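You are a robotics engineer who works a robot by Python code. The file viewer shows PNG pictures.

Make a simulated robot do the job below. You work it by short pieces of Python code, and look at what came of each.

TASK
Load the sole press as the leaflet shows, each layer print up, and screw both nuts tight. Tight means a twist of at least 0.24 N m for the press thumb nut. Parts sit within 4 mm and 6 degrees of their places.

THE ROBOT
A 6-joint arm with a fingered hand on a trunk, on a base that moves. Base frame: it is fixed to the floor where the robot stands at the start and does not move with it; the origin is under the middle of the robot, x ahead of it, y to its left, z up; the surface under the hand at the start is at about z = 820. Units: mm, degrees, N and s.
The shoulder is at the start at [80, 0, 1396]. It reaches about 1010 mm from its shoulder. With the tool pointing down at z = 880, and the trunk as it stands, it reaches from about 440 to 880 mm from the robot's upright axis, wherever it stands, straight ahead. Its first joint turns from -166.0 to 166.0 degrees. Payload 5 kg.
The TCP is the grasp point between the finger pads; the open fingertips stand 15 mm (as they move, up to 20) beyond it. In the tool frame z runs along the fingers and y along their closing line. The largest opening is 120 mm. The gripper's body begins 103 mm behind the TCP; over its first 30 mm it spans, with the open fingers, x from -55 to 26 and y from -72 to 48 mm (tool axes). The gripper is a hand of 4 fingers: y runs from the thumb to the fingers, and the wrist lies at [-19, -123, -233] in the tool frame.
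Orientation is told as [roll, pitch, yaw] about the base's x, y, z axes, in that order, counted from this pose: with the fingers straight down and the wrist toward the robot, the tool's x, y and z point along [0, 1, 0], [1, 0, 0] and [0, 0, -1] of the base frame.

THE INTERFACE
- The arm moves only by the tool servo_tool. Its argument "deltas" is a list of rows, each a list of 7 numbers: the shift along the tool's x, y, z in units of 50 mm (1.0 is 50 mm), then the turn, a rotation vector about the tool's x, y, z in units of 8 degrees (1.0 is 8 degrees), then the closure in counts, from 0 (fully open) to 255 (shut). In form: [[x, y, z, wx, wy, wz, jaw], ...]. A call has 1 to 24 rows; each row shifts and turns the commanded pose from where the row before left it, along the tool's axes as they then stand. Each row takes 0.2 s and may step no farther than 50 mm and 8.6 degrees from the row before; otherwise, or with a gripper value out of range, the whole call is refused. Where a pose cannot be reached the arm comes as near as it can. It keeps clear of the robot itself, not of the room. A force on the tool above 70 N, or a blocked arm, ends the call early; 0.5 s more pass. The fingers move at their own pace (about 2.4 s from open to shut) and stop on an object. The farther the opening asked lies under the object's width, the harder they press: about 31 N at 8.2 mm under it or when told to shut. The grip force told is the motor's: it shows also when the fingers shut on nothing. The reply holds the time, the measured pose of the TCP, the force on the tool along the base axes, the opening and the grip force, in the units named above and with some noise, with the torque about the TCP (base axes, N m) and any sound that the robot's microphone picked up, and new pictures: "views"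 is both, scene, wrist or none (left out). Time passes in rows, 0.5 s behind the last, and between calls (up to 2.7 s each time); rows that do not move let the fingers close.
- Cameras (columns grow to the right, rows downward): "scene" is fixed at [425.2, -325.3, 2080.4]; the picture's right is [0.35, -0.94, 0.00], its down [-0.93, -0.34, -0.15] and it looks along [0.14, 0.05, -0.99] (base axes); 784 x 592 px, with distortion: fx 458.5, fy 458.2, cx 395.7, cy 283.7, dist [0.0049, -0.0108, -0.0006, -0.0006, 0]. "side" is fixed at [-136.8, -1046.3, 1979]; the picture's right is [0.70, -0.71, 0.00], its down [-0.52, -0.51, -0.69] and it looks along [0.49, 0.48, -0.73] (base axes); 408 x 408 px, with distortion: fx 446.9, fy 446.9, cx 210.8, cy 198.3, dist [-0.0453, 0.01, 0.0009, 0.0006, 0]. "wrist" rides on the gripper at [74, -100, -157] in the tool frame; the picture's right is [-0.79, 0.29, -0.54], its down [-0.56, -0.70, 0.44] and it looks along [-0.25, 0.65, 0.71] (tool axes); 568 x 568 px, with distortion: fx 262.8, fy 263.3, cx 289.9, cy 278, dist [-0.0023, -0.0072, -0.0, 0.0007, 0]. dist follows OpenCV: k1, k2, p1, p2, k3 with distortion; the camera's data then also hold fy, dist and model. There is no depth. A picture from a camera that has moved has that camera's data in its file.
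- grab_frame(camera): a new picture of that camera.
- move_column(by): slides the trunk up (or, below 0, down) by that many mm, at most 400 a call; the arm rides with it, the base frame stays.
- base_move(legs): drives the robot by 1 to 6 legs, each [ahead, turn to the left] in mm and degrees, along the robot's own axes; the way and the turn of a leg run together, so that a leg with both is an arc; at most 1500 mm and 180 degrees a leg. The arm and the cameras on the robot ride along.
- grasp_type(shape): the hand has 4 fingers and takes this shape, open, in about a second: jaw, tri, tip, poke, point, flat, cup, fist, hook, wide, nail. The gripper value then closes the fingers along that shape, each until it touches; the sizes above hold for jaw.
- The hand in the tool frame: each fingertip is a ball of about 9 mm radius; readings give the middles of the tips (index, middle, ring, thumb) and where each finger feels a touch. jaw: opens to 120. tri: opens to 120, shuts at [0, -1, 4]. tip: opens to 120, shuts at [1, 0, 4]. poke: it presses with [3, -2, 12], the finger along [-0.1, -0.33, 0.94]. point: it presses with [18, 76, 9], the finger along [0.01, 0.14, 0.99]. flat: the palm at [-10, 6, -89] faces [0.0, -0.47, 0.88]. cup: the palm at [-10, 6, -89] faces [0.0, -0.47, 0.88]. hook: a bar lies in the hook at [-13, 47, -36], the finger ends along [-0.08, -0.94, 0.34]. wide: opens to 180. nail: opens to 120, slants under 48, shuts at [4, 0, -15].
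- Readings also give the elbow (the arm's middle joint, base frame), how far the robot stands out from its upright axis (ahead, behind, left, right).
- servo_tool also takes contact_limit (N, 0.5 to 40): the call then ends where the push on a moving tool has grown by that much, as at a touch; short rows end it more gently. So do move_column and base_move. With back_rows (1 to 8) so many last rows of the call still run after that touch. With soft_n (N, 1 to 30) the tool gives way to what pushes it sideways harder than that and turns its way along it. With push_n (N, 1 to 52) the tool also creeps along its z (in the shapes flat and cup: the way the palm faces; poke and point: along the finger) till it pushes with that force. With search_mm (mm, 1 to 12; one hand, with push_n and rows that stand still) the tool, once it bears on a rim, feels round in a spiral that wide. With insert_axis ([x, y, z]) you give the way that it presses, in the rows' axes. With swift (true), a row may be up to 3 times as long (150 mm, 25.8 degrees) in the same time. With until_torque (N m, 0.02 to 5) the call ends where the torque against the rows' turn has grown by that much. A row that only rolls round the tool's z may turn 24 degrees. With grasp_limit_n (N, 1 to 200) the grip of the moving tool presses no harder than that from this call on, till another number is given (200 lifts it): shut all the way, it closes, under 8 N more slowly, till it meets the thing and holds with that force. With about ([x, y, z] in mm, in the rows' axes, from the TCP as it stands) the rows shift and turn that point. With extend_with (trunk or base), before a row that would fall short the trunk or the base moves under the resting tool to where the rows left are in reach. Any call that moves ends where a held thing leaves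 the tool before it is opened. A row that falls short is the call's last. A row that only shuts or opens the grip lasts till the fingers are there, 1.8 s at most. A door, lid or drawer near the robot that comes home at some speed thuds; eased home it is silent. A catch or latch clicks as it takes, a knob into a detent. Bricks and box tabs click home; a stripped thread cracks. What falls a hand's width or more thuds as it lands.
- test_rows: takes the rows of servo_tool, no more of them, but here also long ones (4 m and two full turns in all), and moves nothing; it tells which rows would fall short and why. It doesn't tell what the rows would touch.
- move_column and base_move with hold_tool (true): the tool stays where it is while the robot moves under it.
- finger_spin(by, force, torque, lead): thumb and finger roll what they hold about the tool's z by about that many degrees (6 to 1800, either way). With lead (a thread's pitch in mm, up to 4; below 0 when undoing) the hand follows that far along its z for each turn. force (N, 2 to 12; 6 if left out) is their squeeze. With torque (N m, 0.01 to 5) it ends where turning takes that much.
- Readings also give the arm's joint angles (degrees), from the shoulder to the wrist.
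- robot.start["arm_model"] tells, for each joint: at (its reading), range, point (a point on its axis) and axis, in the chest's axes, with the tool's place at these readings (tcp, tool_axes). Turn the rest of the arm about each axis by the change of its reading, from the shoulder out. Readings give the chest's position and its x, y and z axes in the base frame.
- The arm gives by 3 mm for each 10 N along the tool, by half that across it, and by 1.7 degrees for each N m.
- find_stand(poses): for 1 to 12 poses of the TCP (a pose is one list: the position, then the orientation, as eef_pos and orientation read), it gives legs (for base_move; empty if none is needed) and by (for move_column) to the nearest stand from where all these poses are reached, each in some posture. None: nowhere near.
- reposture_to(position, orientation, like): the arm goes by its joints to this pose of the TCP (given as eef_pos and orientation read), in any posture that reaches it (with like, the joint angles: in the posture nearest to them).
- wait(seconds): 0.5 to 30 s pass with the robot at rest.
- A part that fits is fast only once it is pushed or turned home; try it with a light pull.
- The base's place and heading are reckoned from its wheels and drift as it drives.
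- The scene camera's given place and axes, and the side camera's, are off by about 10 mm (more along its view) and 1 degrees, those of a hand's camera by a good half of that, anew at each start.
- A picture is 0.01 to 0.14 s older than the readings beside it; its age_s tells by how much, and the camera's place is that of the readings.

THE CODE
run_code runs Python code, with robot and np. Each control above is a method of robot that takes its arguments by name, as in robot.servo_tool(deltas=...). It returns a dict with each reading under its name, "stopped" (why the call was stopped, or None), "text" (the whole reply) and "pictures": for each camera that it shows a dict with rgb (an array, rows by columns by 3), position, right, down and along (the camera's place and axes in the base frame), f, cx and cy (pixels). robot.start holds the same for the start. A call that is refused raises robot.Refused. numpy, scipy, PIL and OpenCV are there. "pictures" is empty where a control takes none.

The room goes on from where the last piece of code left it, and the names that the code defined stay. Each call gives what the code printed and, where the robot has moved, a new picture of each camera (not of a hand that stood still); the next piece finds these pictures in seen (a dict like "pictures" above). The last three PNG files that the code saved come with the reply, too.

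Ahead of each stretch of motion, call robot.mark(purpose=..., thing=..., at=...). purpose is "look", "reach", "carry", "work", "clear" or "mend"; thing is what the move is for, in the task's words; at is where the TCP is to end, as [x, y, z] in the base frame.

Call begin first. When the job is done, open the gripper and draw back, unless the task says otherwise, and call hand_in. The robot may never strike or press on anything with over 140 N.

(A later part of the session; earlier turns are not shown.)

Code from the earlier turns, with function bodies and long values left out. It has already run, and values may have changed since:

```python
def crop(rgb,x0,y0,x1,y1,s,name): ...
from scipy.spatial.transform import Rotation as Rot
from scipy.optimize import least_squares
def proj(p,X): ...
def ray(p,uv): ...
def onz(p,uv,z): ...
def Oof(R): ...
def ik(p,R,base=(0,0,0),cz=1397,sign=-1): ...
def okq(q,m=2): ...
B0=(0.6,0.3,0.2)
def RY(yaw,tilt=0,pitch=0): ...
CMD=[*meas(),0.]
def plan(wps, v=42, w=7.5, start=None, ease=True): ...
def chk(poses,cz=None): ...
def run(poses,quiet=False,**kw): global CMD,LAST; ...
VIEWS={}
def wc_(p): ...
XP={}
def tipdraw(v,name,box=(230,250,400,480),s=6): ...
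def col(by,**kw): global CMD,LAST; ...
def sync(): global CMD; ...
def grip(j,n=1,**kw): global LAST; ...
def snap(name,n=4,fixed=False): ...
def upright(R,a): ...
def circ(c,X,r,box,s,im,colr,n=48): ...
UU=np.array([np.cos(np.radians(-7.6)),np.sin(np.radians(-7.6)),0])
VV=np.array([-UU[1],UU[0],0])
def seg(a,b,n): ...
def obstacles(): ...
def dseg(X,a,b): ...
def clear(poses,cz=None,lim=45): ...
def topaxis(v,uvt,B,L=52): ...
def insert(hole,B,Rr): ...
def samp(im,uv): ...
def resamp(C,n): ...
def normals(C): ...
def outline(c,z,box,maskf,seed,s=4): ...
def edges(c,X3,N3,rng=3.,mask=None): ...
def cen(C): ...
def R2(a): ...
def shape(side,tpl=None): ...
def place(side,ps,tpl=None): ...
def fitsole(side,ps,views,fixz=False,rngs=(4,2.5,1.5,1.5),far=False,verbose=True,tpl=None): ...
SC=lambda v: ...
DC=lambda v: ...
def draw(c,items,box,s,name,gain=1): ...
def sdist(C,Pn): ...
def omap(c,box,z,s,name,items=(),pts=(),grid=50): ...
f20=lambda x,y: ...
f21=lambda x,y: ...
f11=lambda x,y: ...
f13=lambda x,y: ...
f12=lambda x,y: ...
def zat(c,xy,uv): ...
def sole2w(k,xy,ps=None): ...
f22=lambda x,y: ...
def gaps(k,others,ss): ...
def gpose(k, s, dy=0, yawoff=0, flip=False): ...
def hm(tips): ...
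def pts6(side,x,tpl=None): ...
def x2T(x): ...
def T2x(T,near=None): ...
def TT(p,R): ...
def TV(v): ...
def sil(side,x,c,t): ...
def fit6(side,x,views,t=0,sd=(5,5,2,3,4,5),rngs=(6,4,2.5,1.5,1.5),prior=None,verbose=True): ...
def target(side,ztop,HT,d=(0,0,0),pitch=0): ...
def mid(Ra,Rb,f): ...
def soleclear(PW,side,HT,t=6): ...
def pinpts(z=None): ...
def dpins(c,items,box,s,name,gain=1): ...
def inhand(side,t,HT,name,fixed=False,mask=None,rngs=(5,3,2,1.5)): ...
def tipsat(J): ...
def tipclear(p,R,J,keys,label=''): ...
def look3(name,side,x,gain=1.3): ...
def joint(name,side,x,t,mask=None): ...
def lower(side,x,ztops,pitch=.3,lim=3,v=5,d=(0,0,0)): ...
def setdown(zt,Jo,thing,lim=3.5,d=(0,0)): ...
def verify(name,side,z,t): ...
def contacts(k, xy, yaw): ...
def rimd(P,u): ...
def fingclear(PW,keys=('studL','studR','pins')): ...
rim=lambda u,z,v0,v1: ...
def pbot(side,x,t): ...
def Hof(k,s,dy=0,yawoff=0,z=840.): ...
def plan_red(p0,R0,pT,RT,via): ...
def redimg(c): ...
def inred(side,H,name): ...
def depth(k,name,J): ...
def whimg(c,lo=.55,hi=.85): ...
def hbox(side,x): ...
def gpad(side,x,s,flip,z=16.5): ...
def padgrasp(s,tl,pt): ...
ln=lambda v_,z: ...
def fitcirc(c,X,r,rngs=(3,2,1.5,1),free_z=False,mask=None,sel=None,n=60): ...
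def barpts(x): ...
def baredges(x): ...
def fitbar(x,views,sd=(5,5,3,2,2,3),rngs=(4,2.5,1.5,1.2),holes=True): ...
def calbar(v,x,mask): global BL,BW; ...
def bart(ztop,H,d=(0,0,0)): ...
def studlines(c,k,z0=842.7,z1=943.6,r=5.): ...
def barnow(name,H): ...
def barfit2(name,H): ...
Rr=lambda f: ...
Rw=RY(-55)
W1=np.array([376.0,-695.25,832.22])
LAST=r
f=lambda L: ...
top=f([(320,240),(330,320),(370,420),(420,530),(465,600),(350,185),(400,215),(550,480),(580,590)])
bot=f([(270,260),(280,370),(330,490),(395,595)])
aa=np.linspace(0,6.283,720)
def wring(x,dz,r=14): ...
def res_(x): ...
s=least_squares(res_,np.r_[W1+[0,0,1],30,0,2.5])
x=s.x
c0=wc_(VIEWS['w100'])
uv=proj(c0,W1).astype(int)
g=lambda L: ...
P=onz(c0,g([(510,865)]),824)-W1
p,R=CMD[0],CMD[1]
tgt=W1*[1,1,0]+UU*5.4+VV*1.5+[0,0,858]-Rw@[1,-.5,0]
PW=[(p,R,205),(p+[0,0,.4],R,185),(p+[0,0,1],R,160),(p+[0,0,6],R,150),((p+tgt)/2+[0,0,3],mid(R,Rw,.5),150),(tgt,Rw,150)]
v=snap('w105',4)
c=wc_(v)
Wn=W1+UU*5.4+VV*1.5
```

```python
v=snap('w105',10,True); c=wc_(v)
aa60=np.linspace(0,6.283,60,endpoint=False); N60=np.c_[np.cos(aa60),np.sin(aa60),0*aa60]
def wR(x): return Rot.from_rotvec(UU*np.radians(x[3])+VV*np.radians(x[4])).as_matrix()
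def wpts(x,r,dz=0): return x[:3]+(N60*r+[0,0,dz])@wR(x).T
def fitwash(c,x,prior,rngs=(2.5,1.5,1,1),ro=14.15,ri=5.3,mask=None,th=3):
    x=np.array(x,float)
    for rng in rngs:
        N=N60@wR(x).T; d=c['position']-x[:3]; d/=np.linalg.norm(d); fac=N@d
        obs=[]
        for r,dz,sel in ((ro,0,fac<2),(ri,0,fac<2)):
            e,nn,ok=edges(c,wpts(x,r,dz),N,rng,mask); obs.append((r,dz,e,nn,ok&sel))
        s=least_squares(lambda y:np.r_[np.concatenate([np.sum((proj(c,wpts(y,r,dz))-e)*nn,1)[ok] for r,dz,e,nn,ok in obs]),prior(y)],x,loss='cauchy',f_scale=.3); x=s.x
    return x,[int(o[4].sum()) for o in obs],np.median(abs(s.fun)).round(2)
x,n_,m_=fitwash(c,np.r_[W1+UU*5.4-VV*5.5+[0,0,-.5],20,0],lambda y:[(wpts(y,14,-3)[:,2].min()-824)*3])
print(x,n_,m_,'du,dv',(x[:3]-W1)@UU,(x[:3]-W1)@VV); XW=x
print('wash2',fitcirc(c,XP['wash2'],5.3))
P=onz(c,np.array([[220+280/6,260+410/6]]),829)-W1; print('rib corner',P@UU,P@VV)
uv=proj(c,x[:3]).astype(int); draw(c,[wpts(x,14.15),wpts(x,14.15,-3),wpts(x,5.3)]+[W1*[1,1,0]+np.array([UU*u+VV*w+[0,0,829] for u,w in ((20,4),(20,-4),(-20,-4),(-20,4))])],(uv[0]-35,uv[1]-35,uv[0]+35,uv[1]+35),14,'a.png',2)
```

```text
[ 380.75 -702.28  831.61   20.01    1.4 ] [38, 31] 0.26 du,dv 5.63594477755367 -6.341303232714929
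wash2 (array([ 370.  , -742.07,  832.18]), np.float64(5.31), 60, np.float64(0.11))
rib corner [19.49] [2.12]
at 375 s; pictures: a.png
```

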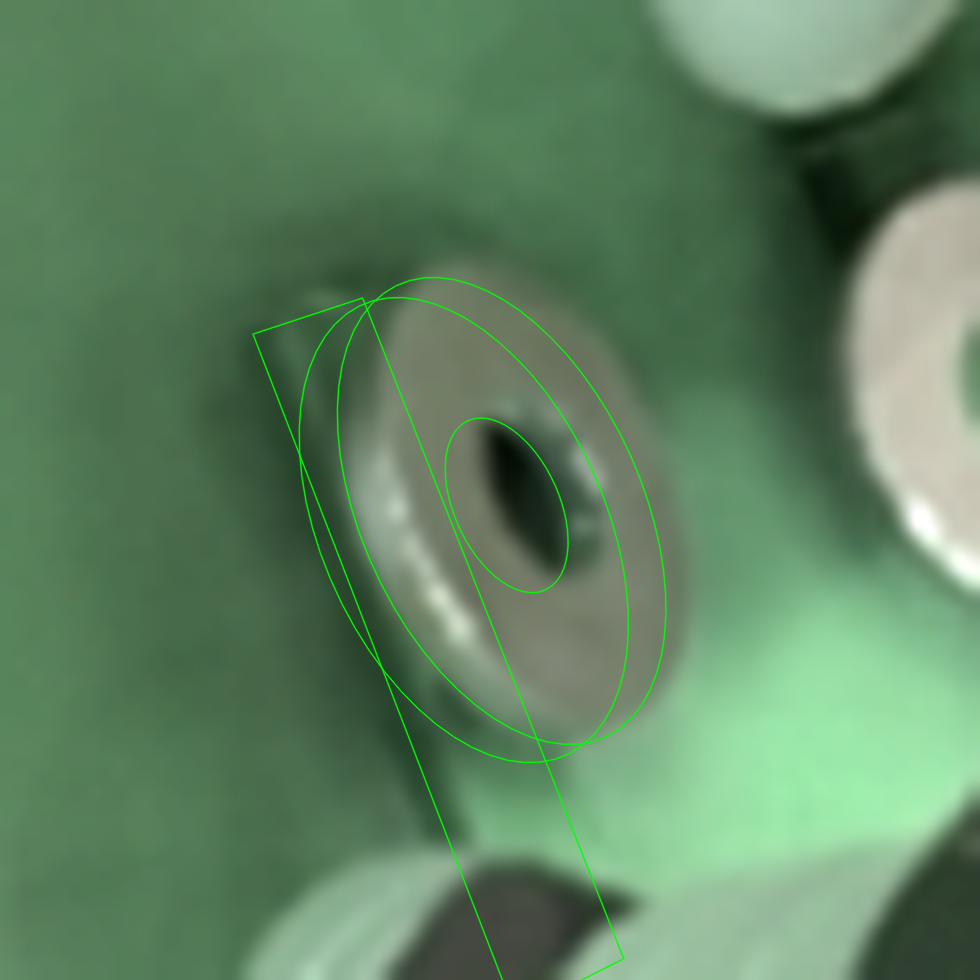

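```python
def fitwash(c,x,prior,rngs=(1.5,1,1),ro=14.15,ri=5.3,mask=None,th=2.7):
    x=np.array(x,float)
    for rng in rngs:
        N=N60@wR(x).T; d=c['position']-x[:3]; d/=np.linalg.norm(d); fac=N@d; fac/=abs(fac).max()
        obs=[]
        for r,dz,sel in ((ro,0,fac<-.1),(ro,-th,fac>.25),(ri,0,fac<2)):
            e,nn,ok=edges(c,wpts(x,r,dz),N,rng,mask); obs.append((r,dz,e,nn,ok&sel))
        s=least_squares(lambda y:np.r_[np.concatenate([np.sum((proj(c,wpts(y,r,dz))-e)*nn,1)[ok] for r,dz,e,nn,ok in obs]),prior(y)],x,loss='cauchy',f_scale=.3); x=s.x
    return x,[int(o[4].sum()) for o in obs],np.median(abs(s.fun)).round(2)
x,n_,m_=fitwash(c,XW+np.r_[-VV*2.6,0,0],lambda y:[(wpts(y,14,-3)[:,2].min()-824)*3])
print(x,n_,m_,'du,dv',(x[:3]-W1)@UU,(x[:3]-W1)@VV); XW=x
draw(c,[wpts(x,14.15),wpts(x,14.15,-3),wpts(x,5.3)],(uv[0]-35,uv[1]-35,uv[0]+35,uv[1]+35),14,'a.png',2)
print('tool frame',v['R'].T@(x[:3]-v['eef']))
```

```text
[ 380.52 -704.7   832.03   22.1    -0.35] [25, 18, 54] 0.2 du,dv 5.734151104174308 -8.766697213367806
tool frame [-5.32  6.72 25.  ]
at 375 s; pictures: a.png
```

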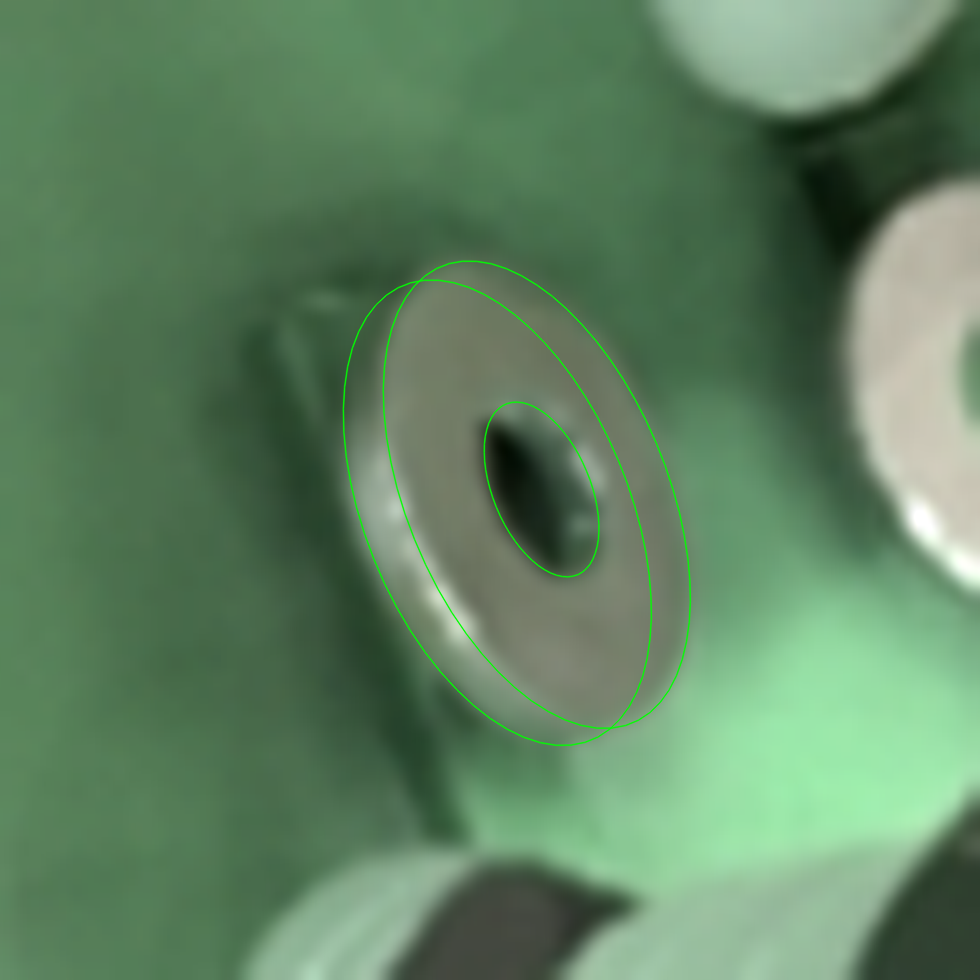

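```python
r=robot.grasp_type(shape='nail'); LAST=r; CMD[2]=0; print(r['text'].split('joint angles')[0])
r=grip(170,1)
v=snap('w106',8,True); c=wc_(v); print(v['eef'],r['fingertips'])
tipdraw(v,'a.png',box=(220,260,380,420),s=6)
crop(np.clip(v['rgb']*2.0,0,255).astype(np.uint8),240,270,360,410,8,'b.png')
```

```text
time_s: 375.9
eef_pos: [381.0, -695.1, 856.6]
orientation: [0.0, 0.2, -55.1]
contact_force: [0.2, 0.1, 0.2]
ft_torque: [-0.03, -0.04, 0.02]
opening: 114.6
finger_force: 0.0
shape: nail
fingertips: [[-0.5, 68.2, 2.6], [-10.9, -4.3, -57.0], [-32.6, -8.6, -65.3], [0.1, -69.8, 2.2]]

stopped=None | time_s=378.3 | eef_pos=[381.0, -695.1, 856.6] | orientation=[0.0, 0.2, -55.1] | contact_force=[0.8, -0.3, -0.3] | ft_torque=[0.01, 0.0, 0.0] | opening=40.8 | finger_force=0.2 | joint angles=[70.4, 42.2, 0.0, 58.0, 10.0, -64.8, -16.7] | cz 1343.0
  tips [[3.4, 30.2, -14.9], [-10.9, -4.3, -57.0], [-32.6, -8.6, -65.3], [2.3, -30.0, -17.2]] {}
[ 381.16 -696.42  857.08] [[3.4, 30.2, -14.9], [-10.9, -4.3, -57.0], [-32.6, -8.6, -65.3], [2.3, -30.0, -17.2]]
at 378 s; pictures: scene, wrist, side, a.png, b.png
```

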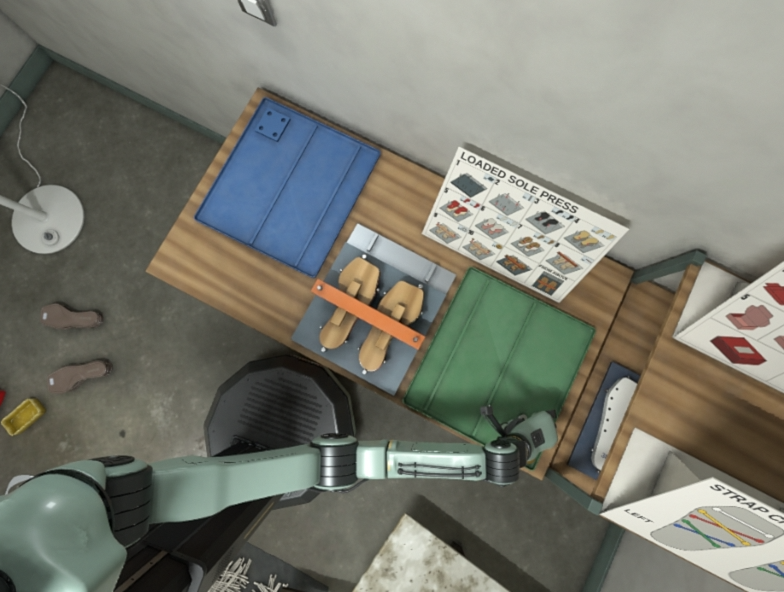

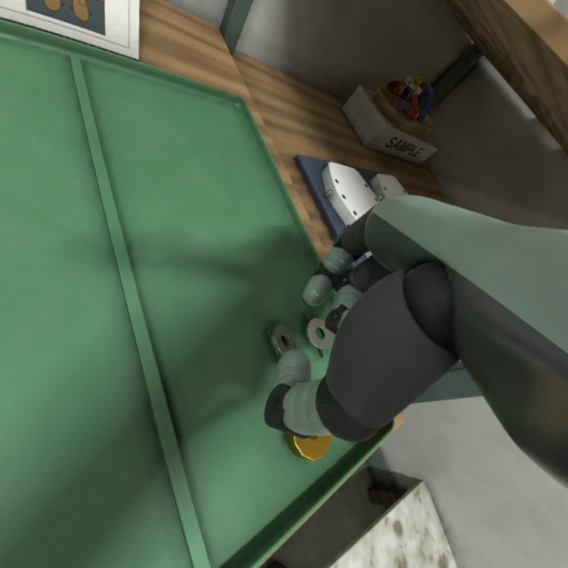

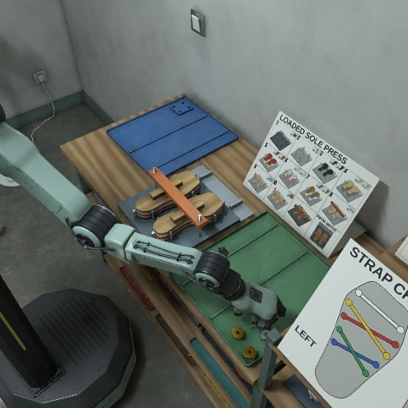

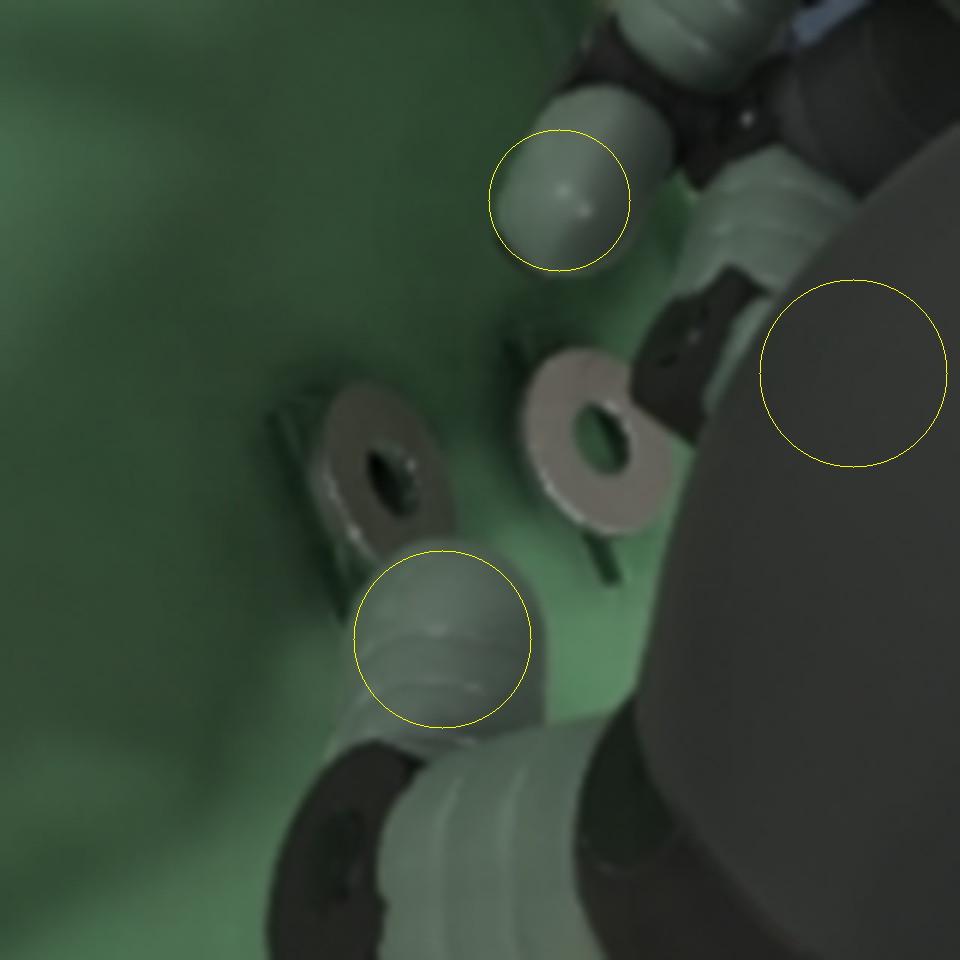

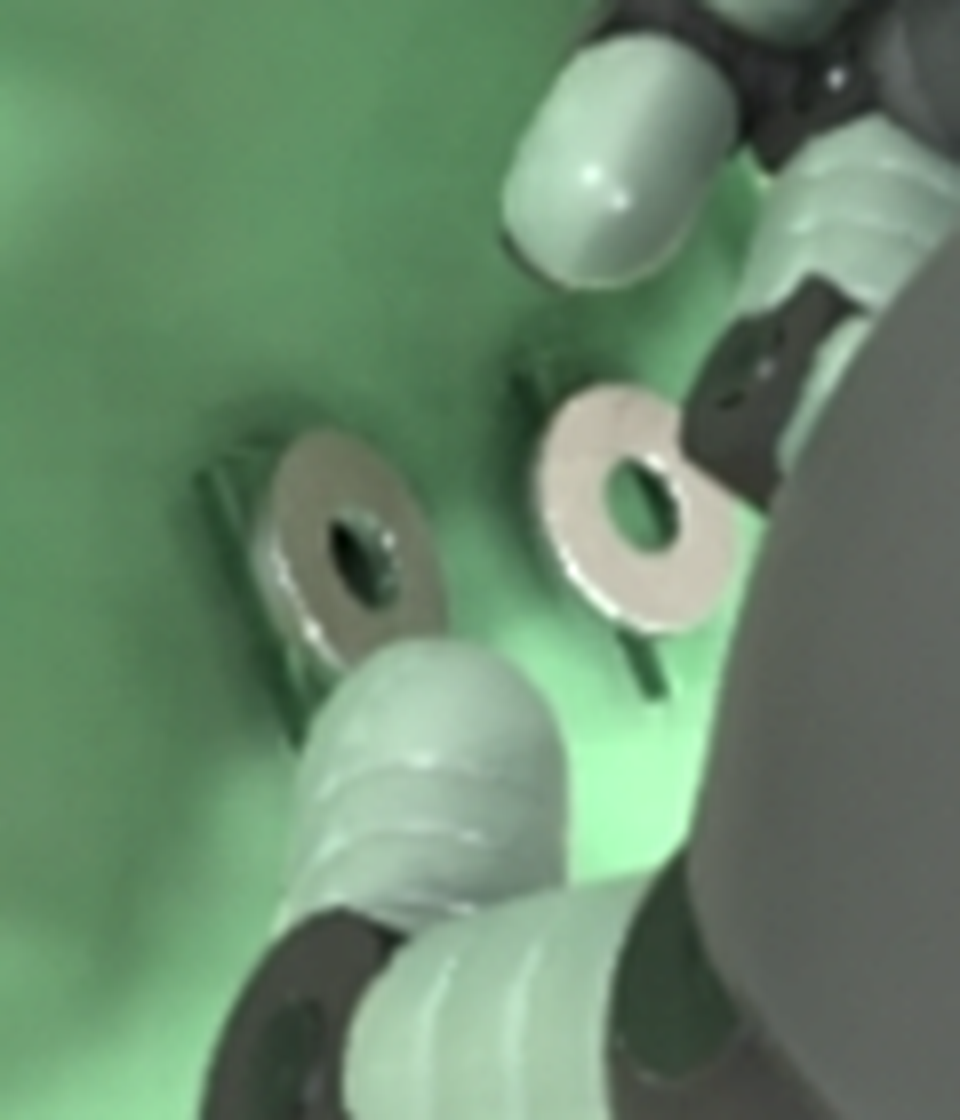

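```python
v=VIEWS['w106']; c=wc_(v)
def toolpt(v,uv,x):
    c=wc_(v); d=v['R'].T@ray(c,np.array(uv,float)); o=v['R'].T@(c['position']-v['eef']); return o+d*(x-o[0])/d[0]
crop(np.clip(v['rgb']*2.5,0,255).astype(np.uint8),290,255,350,315,16,'a.png')
for xx in (6,7.4,9): print('nail corner',xx,toolpt(v,(240+505/8-.5,270+240/8-.5),xx))
print('thumb hub',toolpt(v,(220+340/6,260+860/6),2.3+10))
print('index hub',toolpt(v,(220+595/6,260+55/6),3.4+9))
vv=VIEWS['w102']; print('tip-shape thumb hub',toolpt(vv,(220+365/6,260+705/6),10.3),'nail',toolpt(vv,(220+275/6,260+745/6),4.6))
# where the balls really are
def ballfit(v,t0,sel):
    c=wc_(v); X=v['eef']+v['R']@np.array(t0); d=X-c['position']; D=np.linalg.norm(d); d/=D; e1=np.cross(d,c['down']); e1/=np.linalg.norm(e1); e2=np.cross(d,e1); N=N60[:,:1]*e1+N60[:,1:2]*e2; y=np.array([0,0,9.])
    Nt=N@v['R']
    for rng in (2.5,1.5,1):
        f=lambda y:X+y[0]*e1+y[1]*e2+y[2]*N
        e,nn,ok=edges(c,f(y),N,rng); ok&=sel(Nt)
        y=least_squares(lambda y:np.sum((proj(c,f(y))-e)*nn,1)[ok],y,loss='cauchy',f_scale=.3).x
    return v['R'].T@(X+y[0]*e1+y[1]*e2-v['eef']),y[2],ok.sum()
print(ballfit(v,v['tips'][0],lambda N:N@[0,-.93,.37]>-.1)); print(ballfit(v,v['tips'][3],lambda N:N@[0,.93,.37]>0))
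print(ballfit(vv,vv['tips'][0],lambda N:N@[0,-.3,.95]>0))
```

```text
nail corner 6 [ 6.   25.75 -6.92]
nail corner 7.4 [  7.4   23.22 -10.  ]
nail corner 9 [  9.    20.32 -13.52]
thumb hub [ 12.3  -57.94 -31.4 ]
index hub [ 12.4   38.   -31.21]
tip-shape thumb hub [ 10.3  -42.09 -22.52] nail [  4.6  -38.56   7.86]
(array([  2.  ,  29.91, -15.34]), np.float64(9.000005858980584), np.int64(32))
(array([  1.8 , -30.09, -17.42]), np.float64(10.12390709029384), np.int64(29))
(array([-0.68, 28.27,  4.12]), np.float64(8.72090121679487), np.int64(30))
at 378 s; pictures: a.png
```

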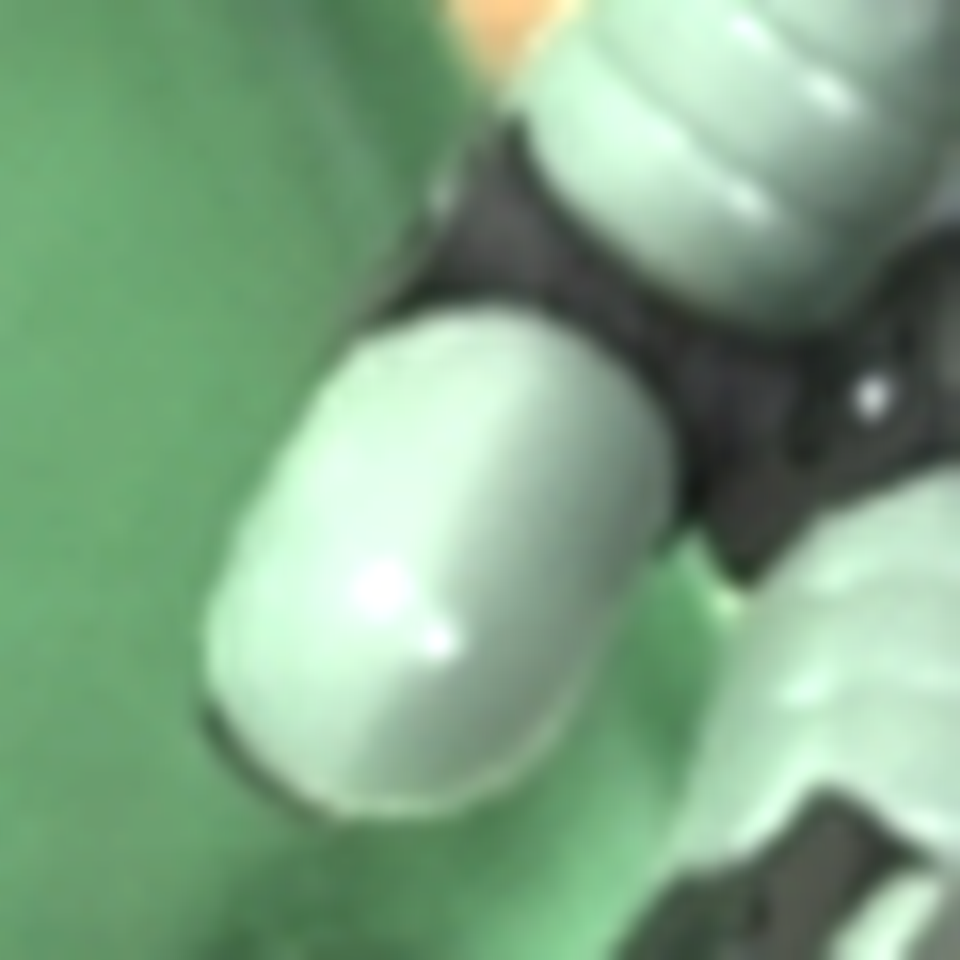

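```python
Rm=Rot.from_rotvec(UU*np.radians(22)).as_matrix()@RY(-54)@Rot.from_rotvec([np.radians(-3),0,0]).as_matrix()
nW=wR(XW)[:,2]; Wb=XW[:3]-3*nW+[0,1.2,0]
pf=Wb-Rm@[2.5,0,-4.8]; print(pf,Oof(Rm))
for dz in (0,12,30):
    print(dz,[cz for cz in range(1200,1400,10) if okq(ik(pf+[0,0,dz],Rm,B0,cz))][-1], ik(pf+[0,0,dz],Rm,B0,1343))
sync(); PW=plan([(pf+[0,0,24],Rm,190)],v=30,w=6); chk(PW); clear(PW,lim=60); clear([(pf,Rm,190)],cz=1319,lim=60)
# knuckles and hand corners against the rack
O=obstacles()
for nm,t in (('knuckle',(-12,77,-70)),('ringk',(-40,72,-80)),('back',(-55,40,-150)),('back2',(20,45,-150))):
    for dz in (0,24):
        X=pf+[0,0,dz]+Rm@np.array(t,float); print(nm,dz,round(X@UU),round(X@VV),round(X[2]),'rack',round(np.min(np.linalg.norm(O['rack'][0]-X,axis=1))-O['rack'][1]))
```

```text
[ 379.07 -702.14  824.09] [ 15.37  12.85 -52.66]
0 1240 None
12 1250 None
30 1270 None
unreachable rows [3, 4]
5 rows; q min [ 71.  44.   0.  34.  12. -66. -20.] max [ 73.  55.   0.  54.  19. -65. -17.]
clearance {('wrist', 'rack'): (50, 4), ('palm', 'rack'): (45, 4), ('wj', 'rack'): (44, 4)}
clearance {('wrist', 'rack'): (50, 0), ('palm', 'rack'): (45, 0), ('wj', 'rack'): (40, 0)}
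knuckle 0 510 -730 870 rack 125
knuckle 24 510 -730 894 rack 125
ringk 0 486 -748 873 rack 98
ringk 24 486 -748 897 rack 98
back 0 451 -759 942 rack 61
back 24 451 -759 966 rack 61
back2 0 509 -715 960 rack 92
back2 24 509 -715 984 rack 72
at 378 s; pictures: none, as the robot has not moved
```

```python
robot.mark(purpose='mend',thing='washer',at=[float(t) for t in pf])
col(-122,hold_tool=True)
sync(); PW=plan([(pf+[0,0,16],Rm,190)],v=30,w=6); chk(PW); clear(PW,lim=45)
run(PW)
v=snap('w107',8); c=wc_(v); print(v['eef'],LAST['fingertips'])
print('wash2',fitcirc(c,XP['wash2'],5.3))
x,n_,m_=fitwash(c,XW+np.r_[0,1.2,0,0,0],lambda y:[(wpts(y,14,-3)[:,2].min()-824)*3],rngs=(2,1.5,1,1)); print(x,n_,m_)
Wb=x[:3]-3*wR(x)[:,2]; print('underside centre in tool',v['R'].T@(Wb-v['eef']),'after 16 down',v['R'].T@(Wb-v['eef']+[0,0,16]))
draw(c,[wpts(x,14.15),wpts(x,14.15,-3),wpts(x,5.3)],(240,270,360,390),8,'a.png',2)
```

```text
stopped=None | time_s=380.6 | eef_pos=[380.9, -695.2, 857.1] | orientation=[0.0, 0.1, -55.1] | contact_force=[-0.4, -0.1, -0.5] | ft_torque=[0.02, -0.02, -0.01] | opening=40.4 | finger_force=0.0 | joint angles=[70.4, 46.7, 0.0, 70.2, 9.1, -81.2, -13.9] | cz 1221.8
  err [-0.15  0.13  0.54]
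5 rows; q min [ 71.  49.   0.  36.  11. -83. -16.] max [ 75.  63.   0.  67.  21. -80. -14.]
clearance {('wj', 'rack'): (42, 4)}
stopped=None | time_s=382.1 | eef_pos=[379.2, -703.0, 839.9] | orientation=[15.3, 12.6, -52.5] | contact_force=[0.2, -0.4, -0.2] | ft_torque=[-0.01, 0.0, 0.02] | opening=30.9 | finger_force=0.1 | joint angles=[74.5, 62.1, 0.0, 36.7, 21.0, -80.2, -15.4] | cz 1221.8
  err [ 1.61  0.91 -1.58] [-0.16 -0.19  0.12]
[ 380.69 -701.22  838.51] [[4.2, 24.6, -15.1], [-10.9, -4.3, -57.0], [-32.4, -8.1, -66.1], [2.9, -26.0, -16.0]]
wash2 (array([ 364.56, -743.24,  832.18]), np.float64(8.05), 19, np.float64(0.14))
[ 380.99 -702.7   832.15   22.66    0.67] [25, 6, 60] 0.09
underside centre in tool [-2.21  2.49  8.52] after 16 down [ 1.94 -1.   -6.54]
at 382 s; pictures: scene, wrist, side, a.png
```

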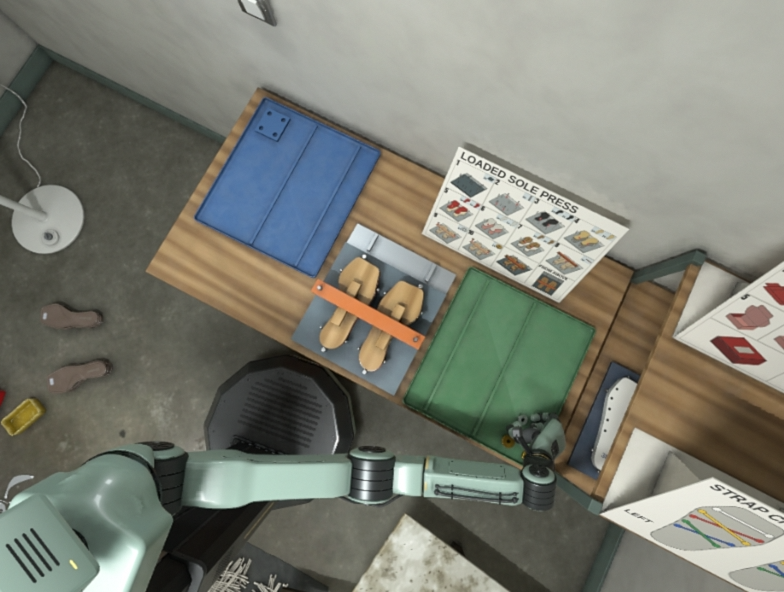

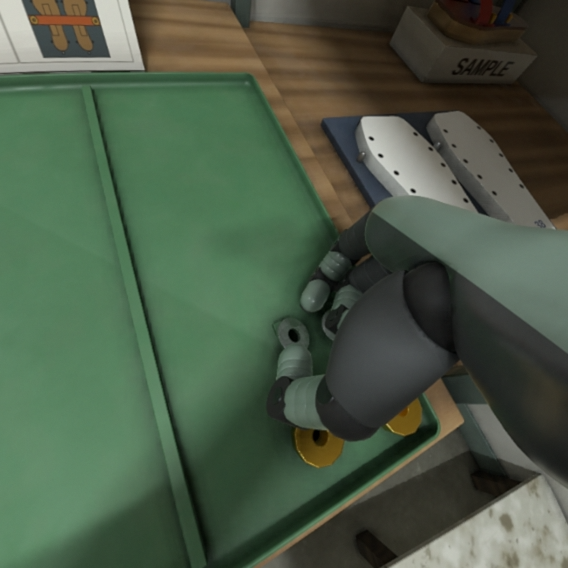

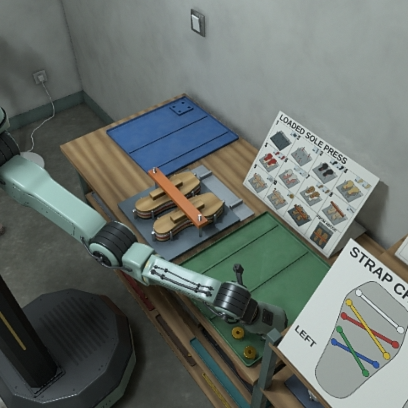

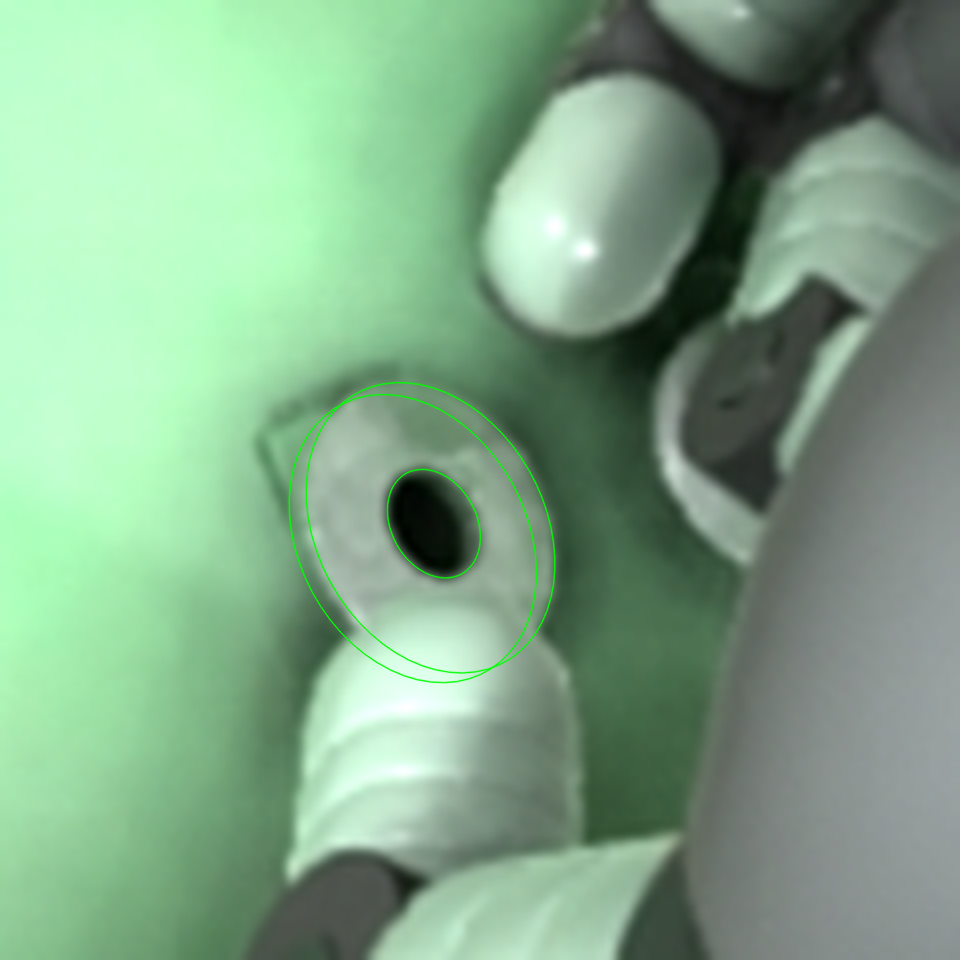

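```python
col(-17,contact_limit=2.0); print(LAST['text'].split('joint angles')[0].split('fingertips')[1])
v=snap('w108',8); c=wc_(v); print(v['eef'])
x,n_,m_=fitwash(c,x,lambda y:[(wpts(y,14,-3)[:,2].min()-824)*3],rngs=(2,1.5,1,1)); print(x,n_,m_)
Wb=x[:3]-3*wR(x)[:,2]; print('underside centre in tool',v['R'].T@(Wb-v['eef']),'normal',v['R'].T@wR(x)[:,2])
crop(np.clip(v['rgb']*1.4,0,255).astype(np.uint8),260,280,350,370,10,'a.png')
```

```text
stopped=the force on the tool changed by as much as was asked; the commanded pose is now the measured one | time_s=383.9 | eef_pos=[380.4, -702.4, 824.6] | orientation=[15.2, 12.5, -52.5] | contact_force=[0.6, -1.1, 0.7] | ft_torque=[-0.02, -0.04, 0.02] | opening=29.9 | finger_force=0.1 | joint angles=[74.5, 61.9, 0.0, 37.4, 21.0, -80.5, -15.3] | cz 1205.1
  err [0.4  1.13 0.86]
: [[4.2, 24.6, -15.1], [-11.8, -5.0, -56.3], [-33.0, -7.8, -65.0], [3.2, -25.5, -15.3]]
touch: [[-2.4, 27.8, -8.3], -, -, -]

[ 379.47 -701.01  823.95]
[ 380.03 -702.56  831.86   21.24    0.88] [28, 10, 60] 0.13
underside centre in tool [ 1.59 -0.36 -4.92] normal [ 0.02  0.06 -1.  ]
at 384 s; pictures: scene, wrist, side, a.png
```

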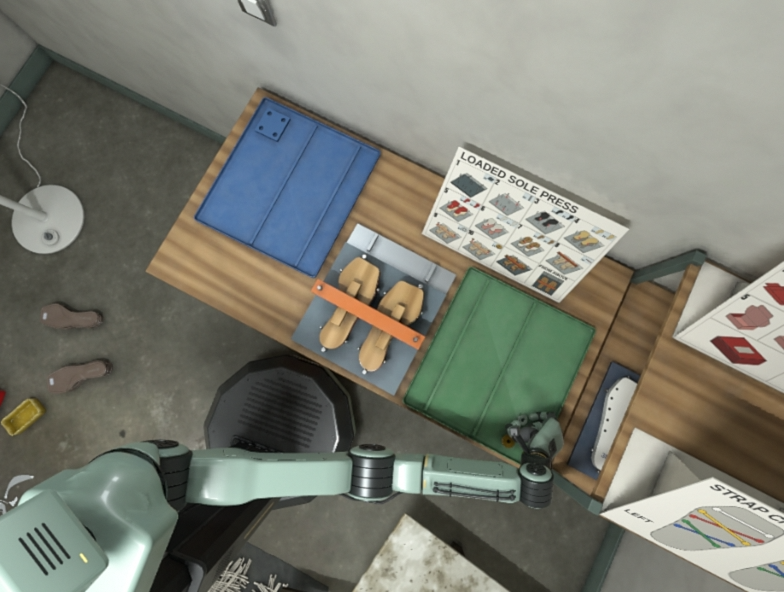

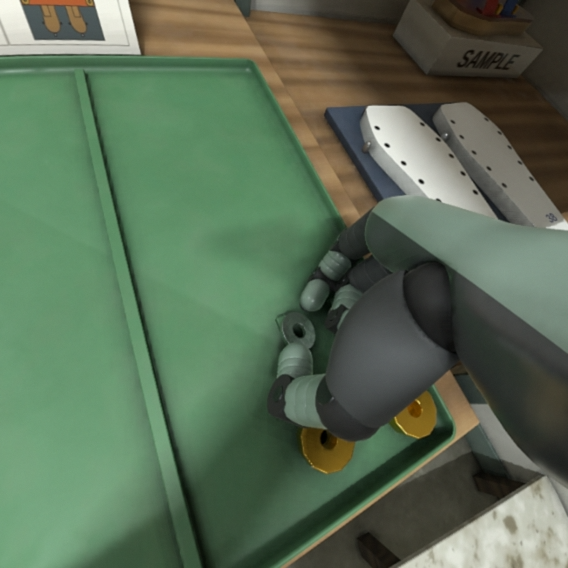

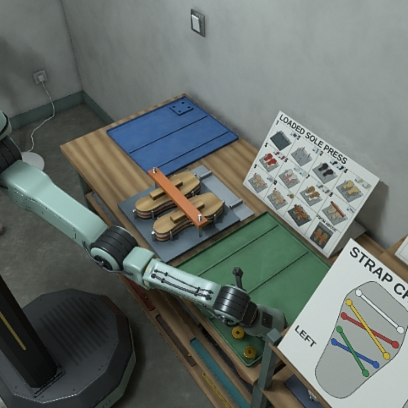

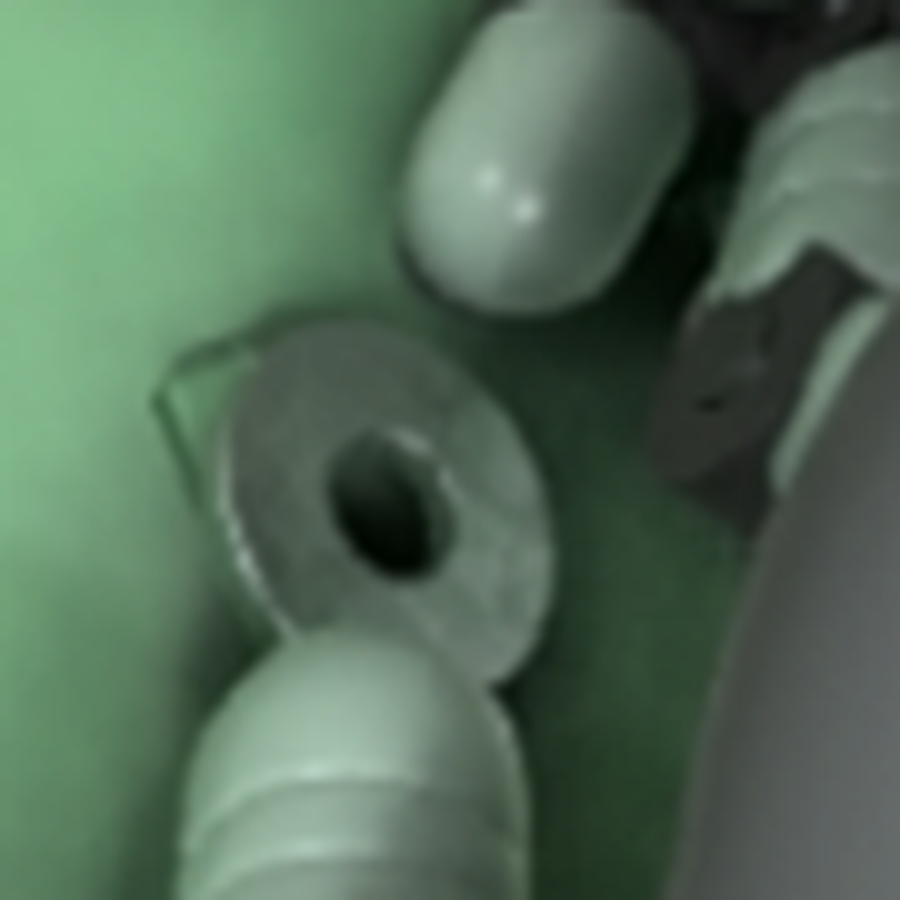

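```python
r=robot.servo_tool(deltas=[[0,0,0,0,0,0,255]]*3,grasp_limit_n=5,push_n=1.5); LAST=r; CMD[2]=255; sync(); print(r['text'].split('joint angles')[0])
v=snap('w109',8); c=wc_(v); print(v['eef'])
x,n_,m_=fitwash(c,x,lambda y:[(wpts(y,14,-3)[:,2].min()-824)*3],rngs=(2,1.5,1,1)); print(x,n_,m_)
Wb=x[:3]-3*wR(x)[:,2]; print('underside centre in tool',v['R'].T@(Wb-v['eef']),'normal',v['R'].T@wR(x)[:,2])
crop(np.clip(v['rgb']*1.4,0,255).astype(np.uint8),260,280,350,370,10,'a.png')
```

```text
time_s: 385.8
eef_pos: [379.4, -702.0, 823.1]
orientation: [15.2, 12.5, -52.5]
contact_force: [0.3, -0.8, 2.9]
mean force: [-0.31, -0.59, 2.34]
ft_torque: [0.02, -0.02, 0.01]
opening: 21.1
finger_force: 4.8
shape: nail
fingertips: [[4.3, 19.0, -14.2], [-10.9, -3.3, -67.6], [-33.1, -5.4, -76.4], [3.6, -20.5, -17.0]]
touch: [[4.1, 13.4, -7.1], -, -, [2.0, -14.2, -7.3]]

[ 379.96 -701.87  822.51]
[ 380.36 -702.99  832.11   22.48    0.19] [28, 14, 60] 0.2
underside centre in tool [ 2.22 -1.17 -6.38] normal [-0.    0.07 -1.  ]
at 386 s; pictures: scene, wrist, side, a.png
```

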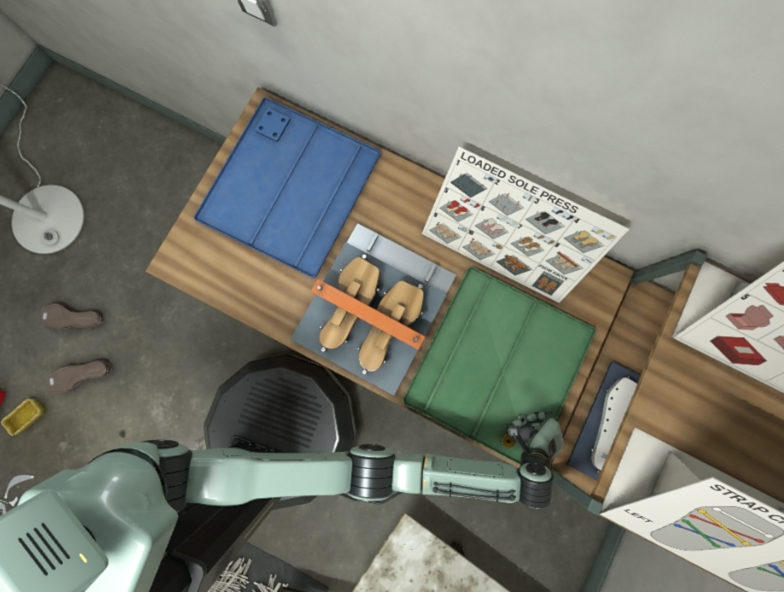

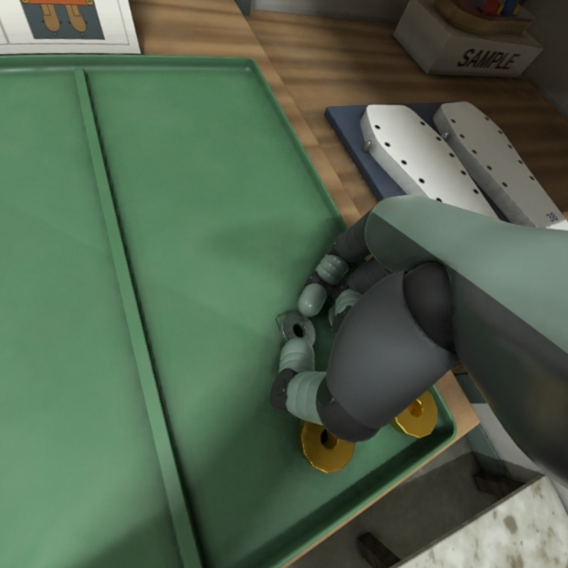

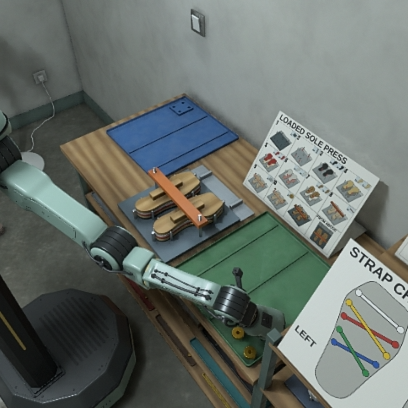

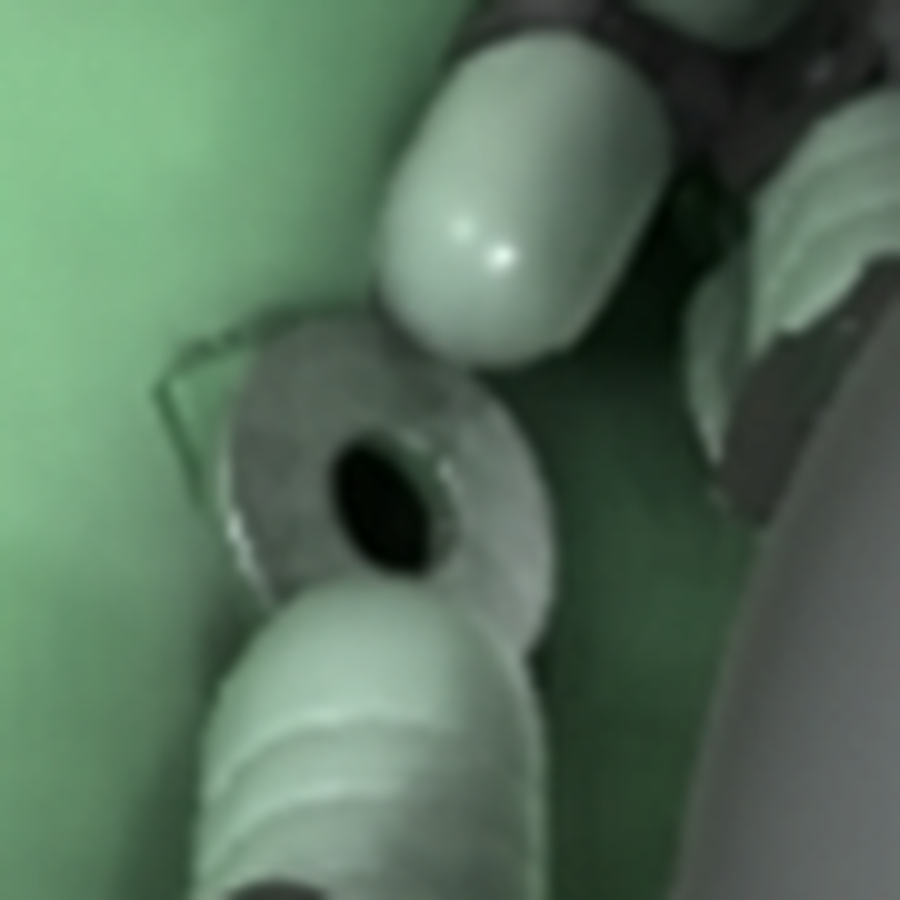

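```python
robot.mark(purpose='carry',thing='washer',at=[float(XP['studL'][0]),float(XP['studL'][1]),945.])
col(140); print(LAST['text'].split('joint angles')[0].split('fingertips')[1])
v=snap('w110',8); c=wc_(v); print(v['eef'])
def washtool(v,x0=(2.5,-1,-9,0,0),zt=-9.,wz=3,mask=None,rngs=(2,1.5,1,1),ro=14.15,ri=5.3,th=2.7):
    # washer top centre and tilt in the tool frame
    c=wc_(v); R=v['R']; p=v['eef']; x=np.array(x0,float)
    def P(x,r,dz):
        Rr=Rot.from_rotvec(np.radians([x[3],x[4],0])).as_matrix(); return p+(x[:3]+(N60*r+[0,0,dz])@Rr.T)@R.T
    for rng in rngs:
        N=(P(x,1,0)-P(x,0,0)); d=c['position']-P(x,0,0)[0]; d/=np.linalg.norm(d); fac=N@d; fac/=abs(fac).max(); free=(abs(N60[:,1])<.75)|((N60[:,1]>0)&(N60[:,0]>.4))
        free&=~((N60[:,1]<-.45)&(N60[:,0]<0)); obs=[]
        for r,dz,sel in ((ro,0,(fac<-.1)&free),(ro,th,(fac>.25)&free),(ri,0,fac<2)):
            e,nn,ok=edges(c,P(x,r,dz),N,rng,mask); obs.append((r,dz,e,nn,ok&sel))
        s=least_squares(lambda y:np.r_[np.concatenate([np.sum((proj(c,P(y,r,dz))-e)*nn,1)[ok] for r,dz,e,nn,ok in obs]),(y[2]-zt)*wz],x,loss='cauchy',f_scale=.3); x=s.x
    return x,[int(o[4].sum()) for o in obs],np.median(abs(s.fun)).round(2),[P(x,ro,0),P(x,ro,th),P(x,ri,0)]
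xt,n_,m_,it=washtool(v,(2.3,-1,-9,4,0)); print(xt,n_,m_)
draw(c,it,(260,280,350,370),10,'b.png',1.4); crop(np.clip(v['rgb']*1.4,0,255).astype(np.uint8),260,280,350,370,10,'a.png')
```

```text
stopped=None | time_s=388.2 | eef_pos=[380.5, -701.5, 962.3] | orientation=[15.3, 12.6, -52.5] | contact_force=[-0.7, -0.2, 1.2] | ft_torque=[0.03, 0.02, 0.02] | opening=20.5 | finger_force=5.1 | joint angles=[74.5, 61.6, 0.0, 37.3, 21.0, -80.1, -15.4] | cz 1348.9
  err [1.09 0.15 0.04]
: [[4.3, 19.0, -14.2], [-10.9, -3.3, -67.6], [-33.1, -5.4, -76.4], [2.9, -22.4, -17.5]]
touch: [[4.3, 13.3, -5.3], -, -, [1.9, -15.3, -6.6]]

[ 381.05 -701.72  962.55]
[ 2.43 -1.03 -8.99  2.    1.13] [16, 9, 47] 0.21
at 388 s; pictures: scene, wrist, side, b.png, a.png
```

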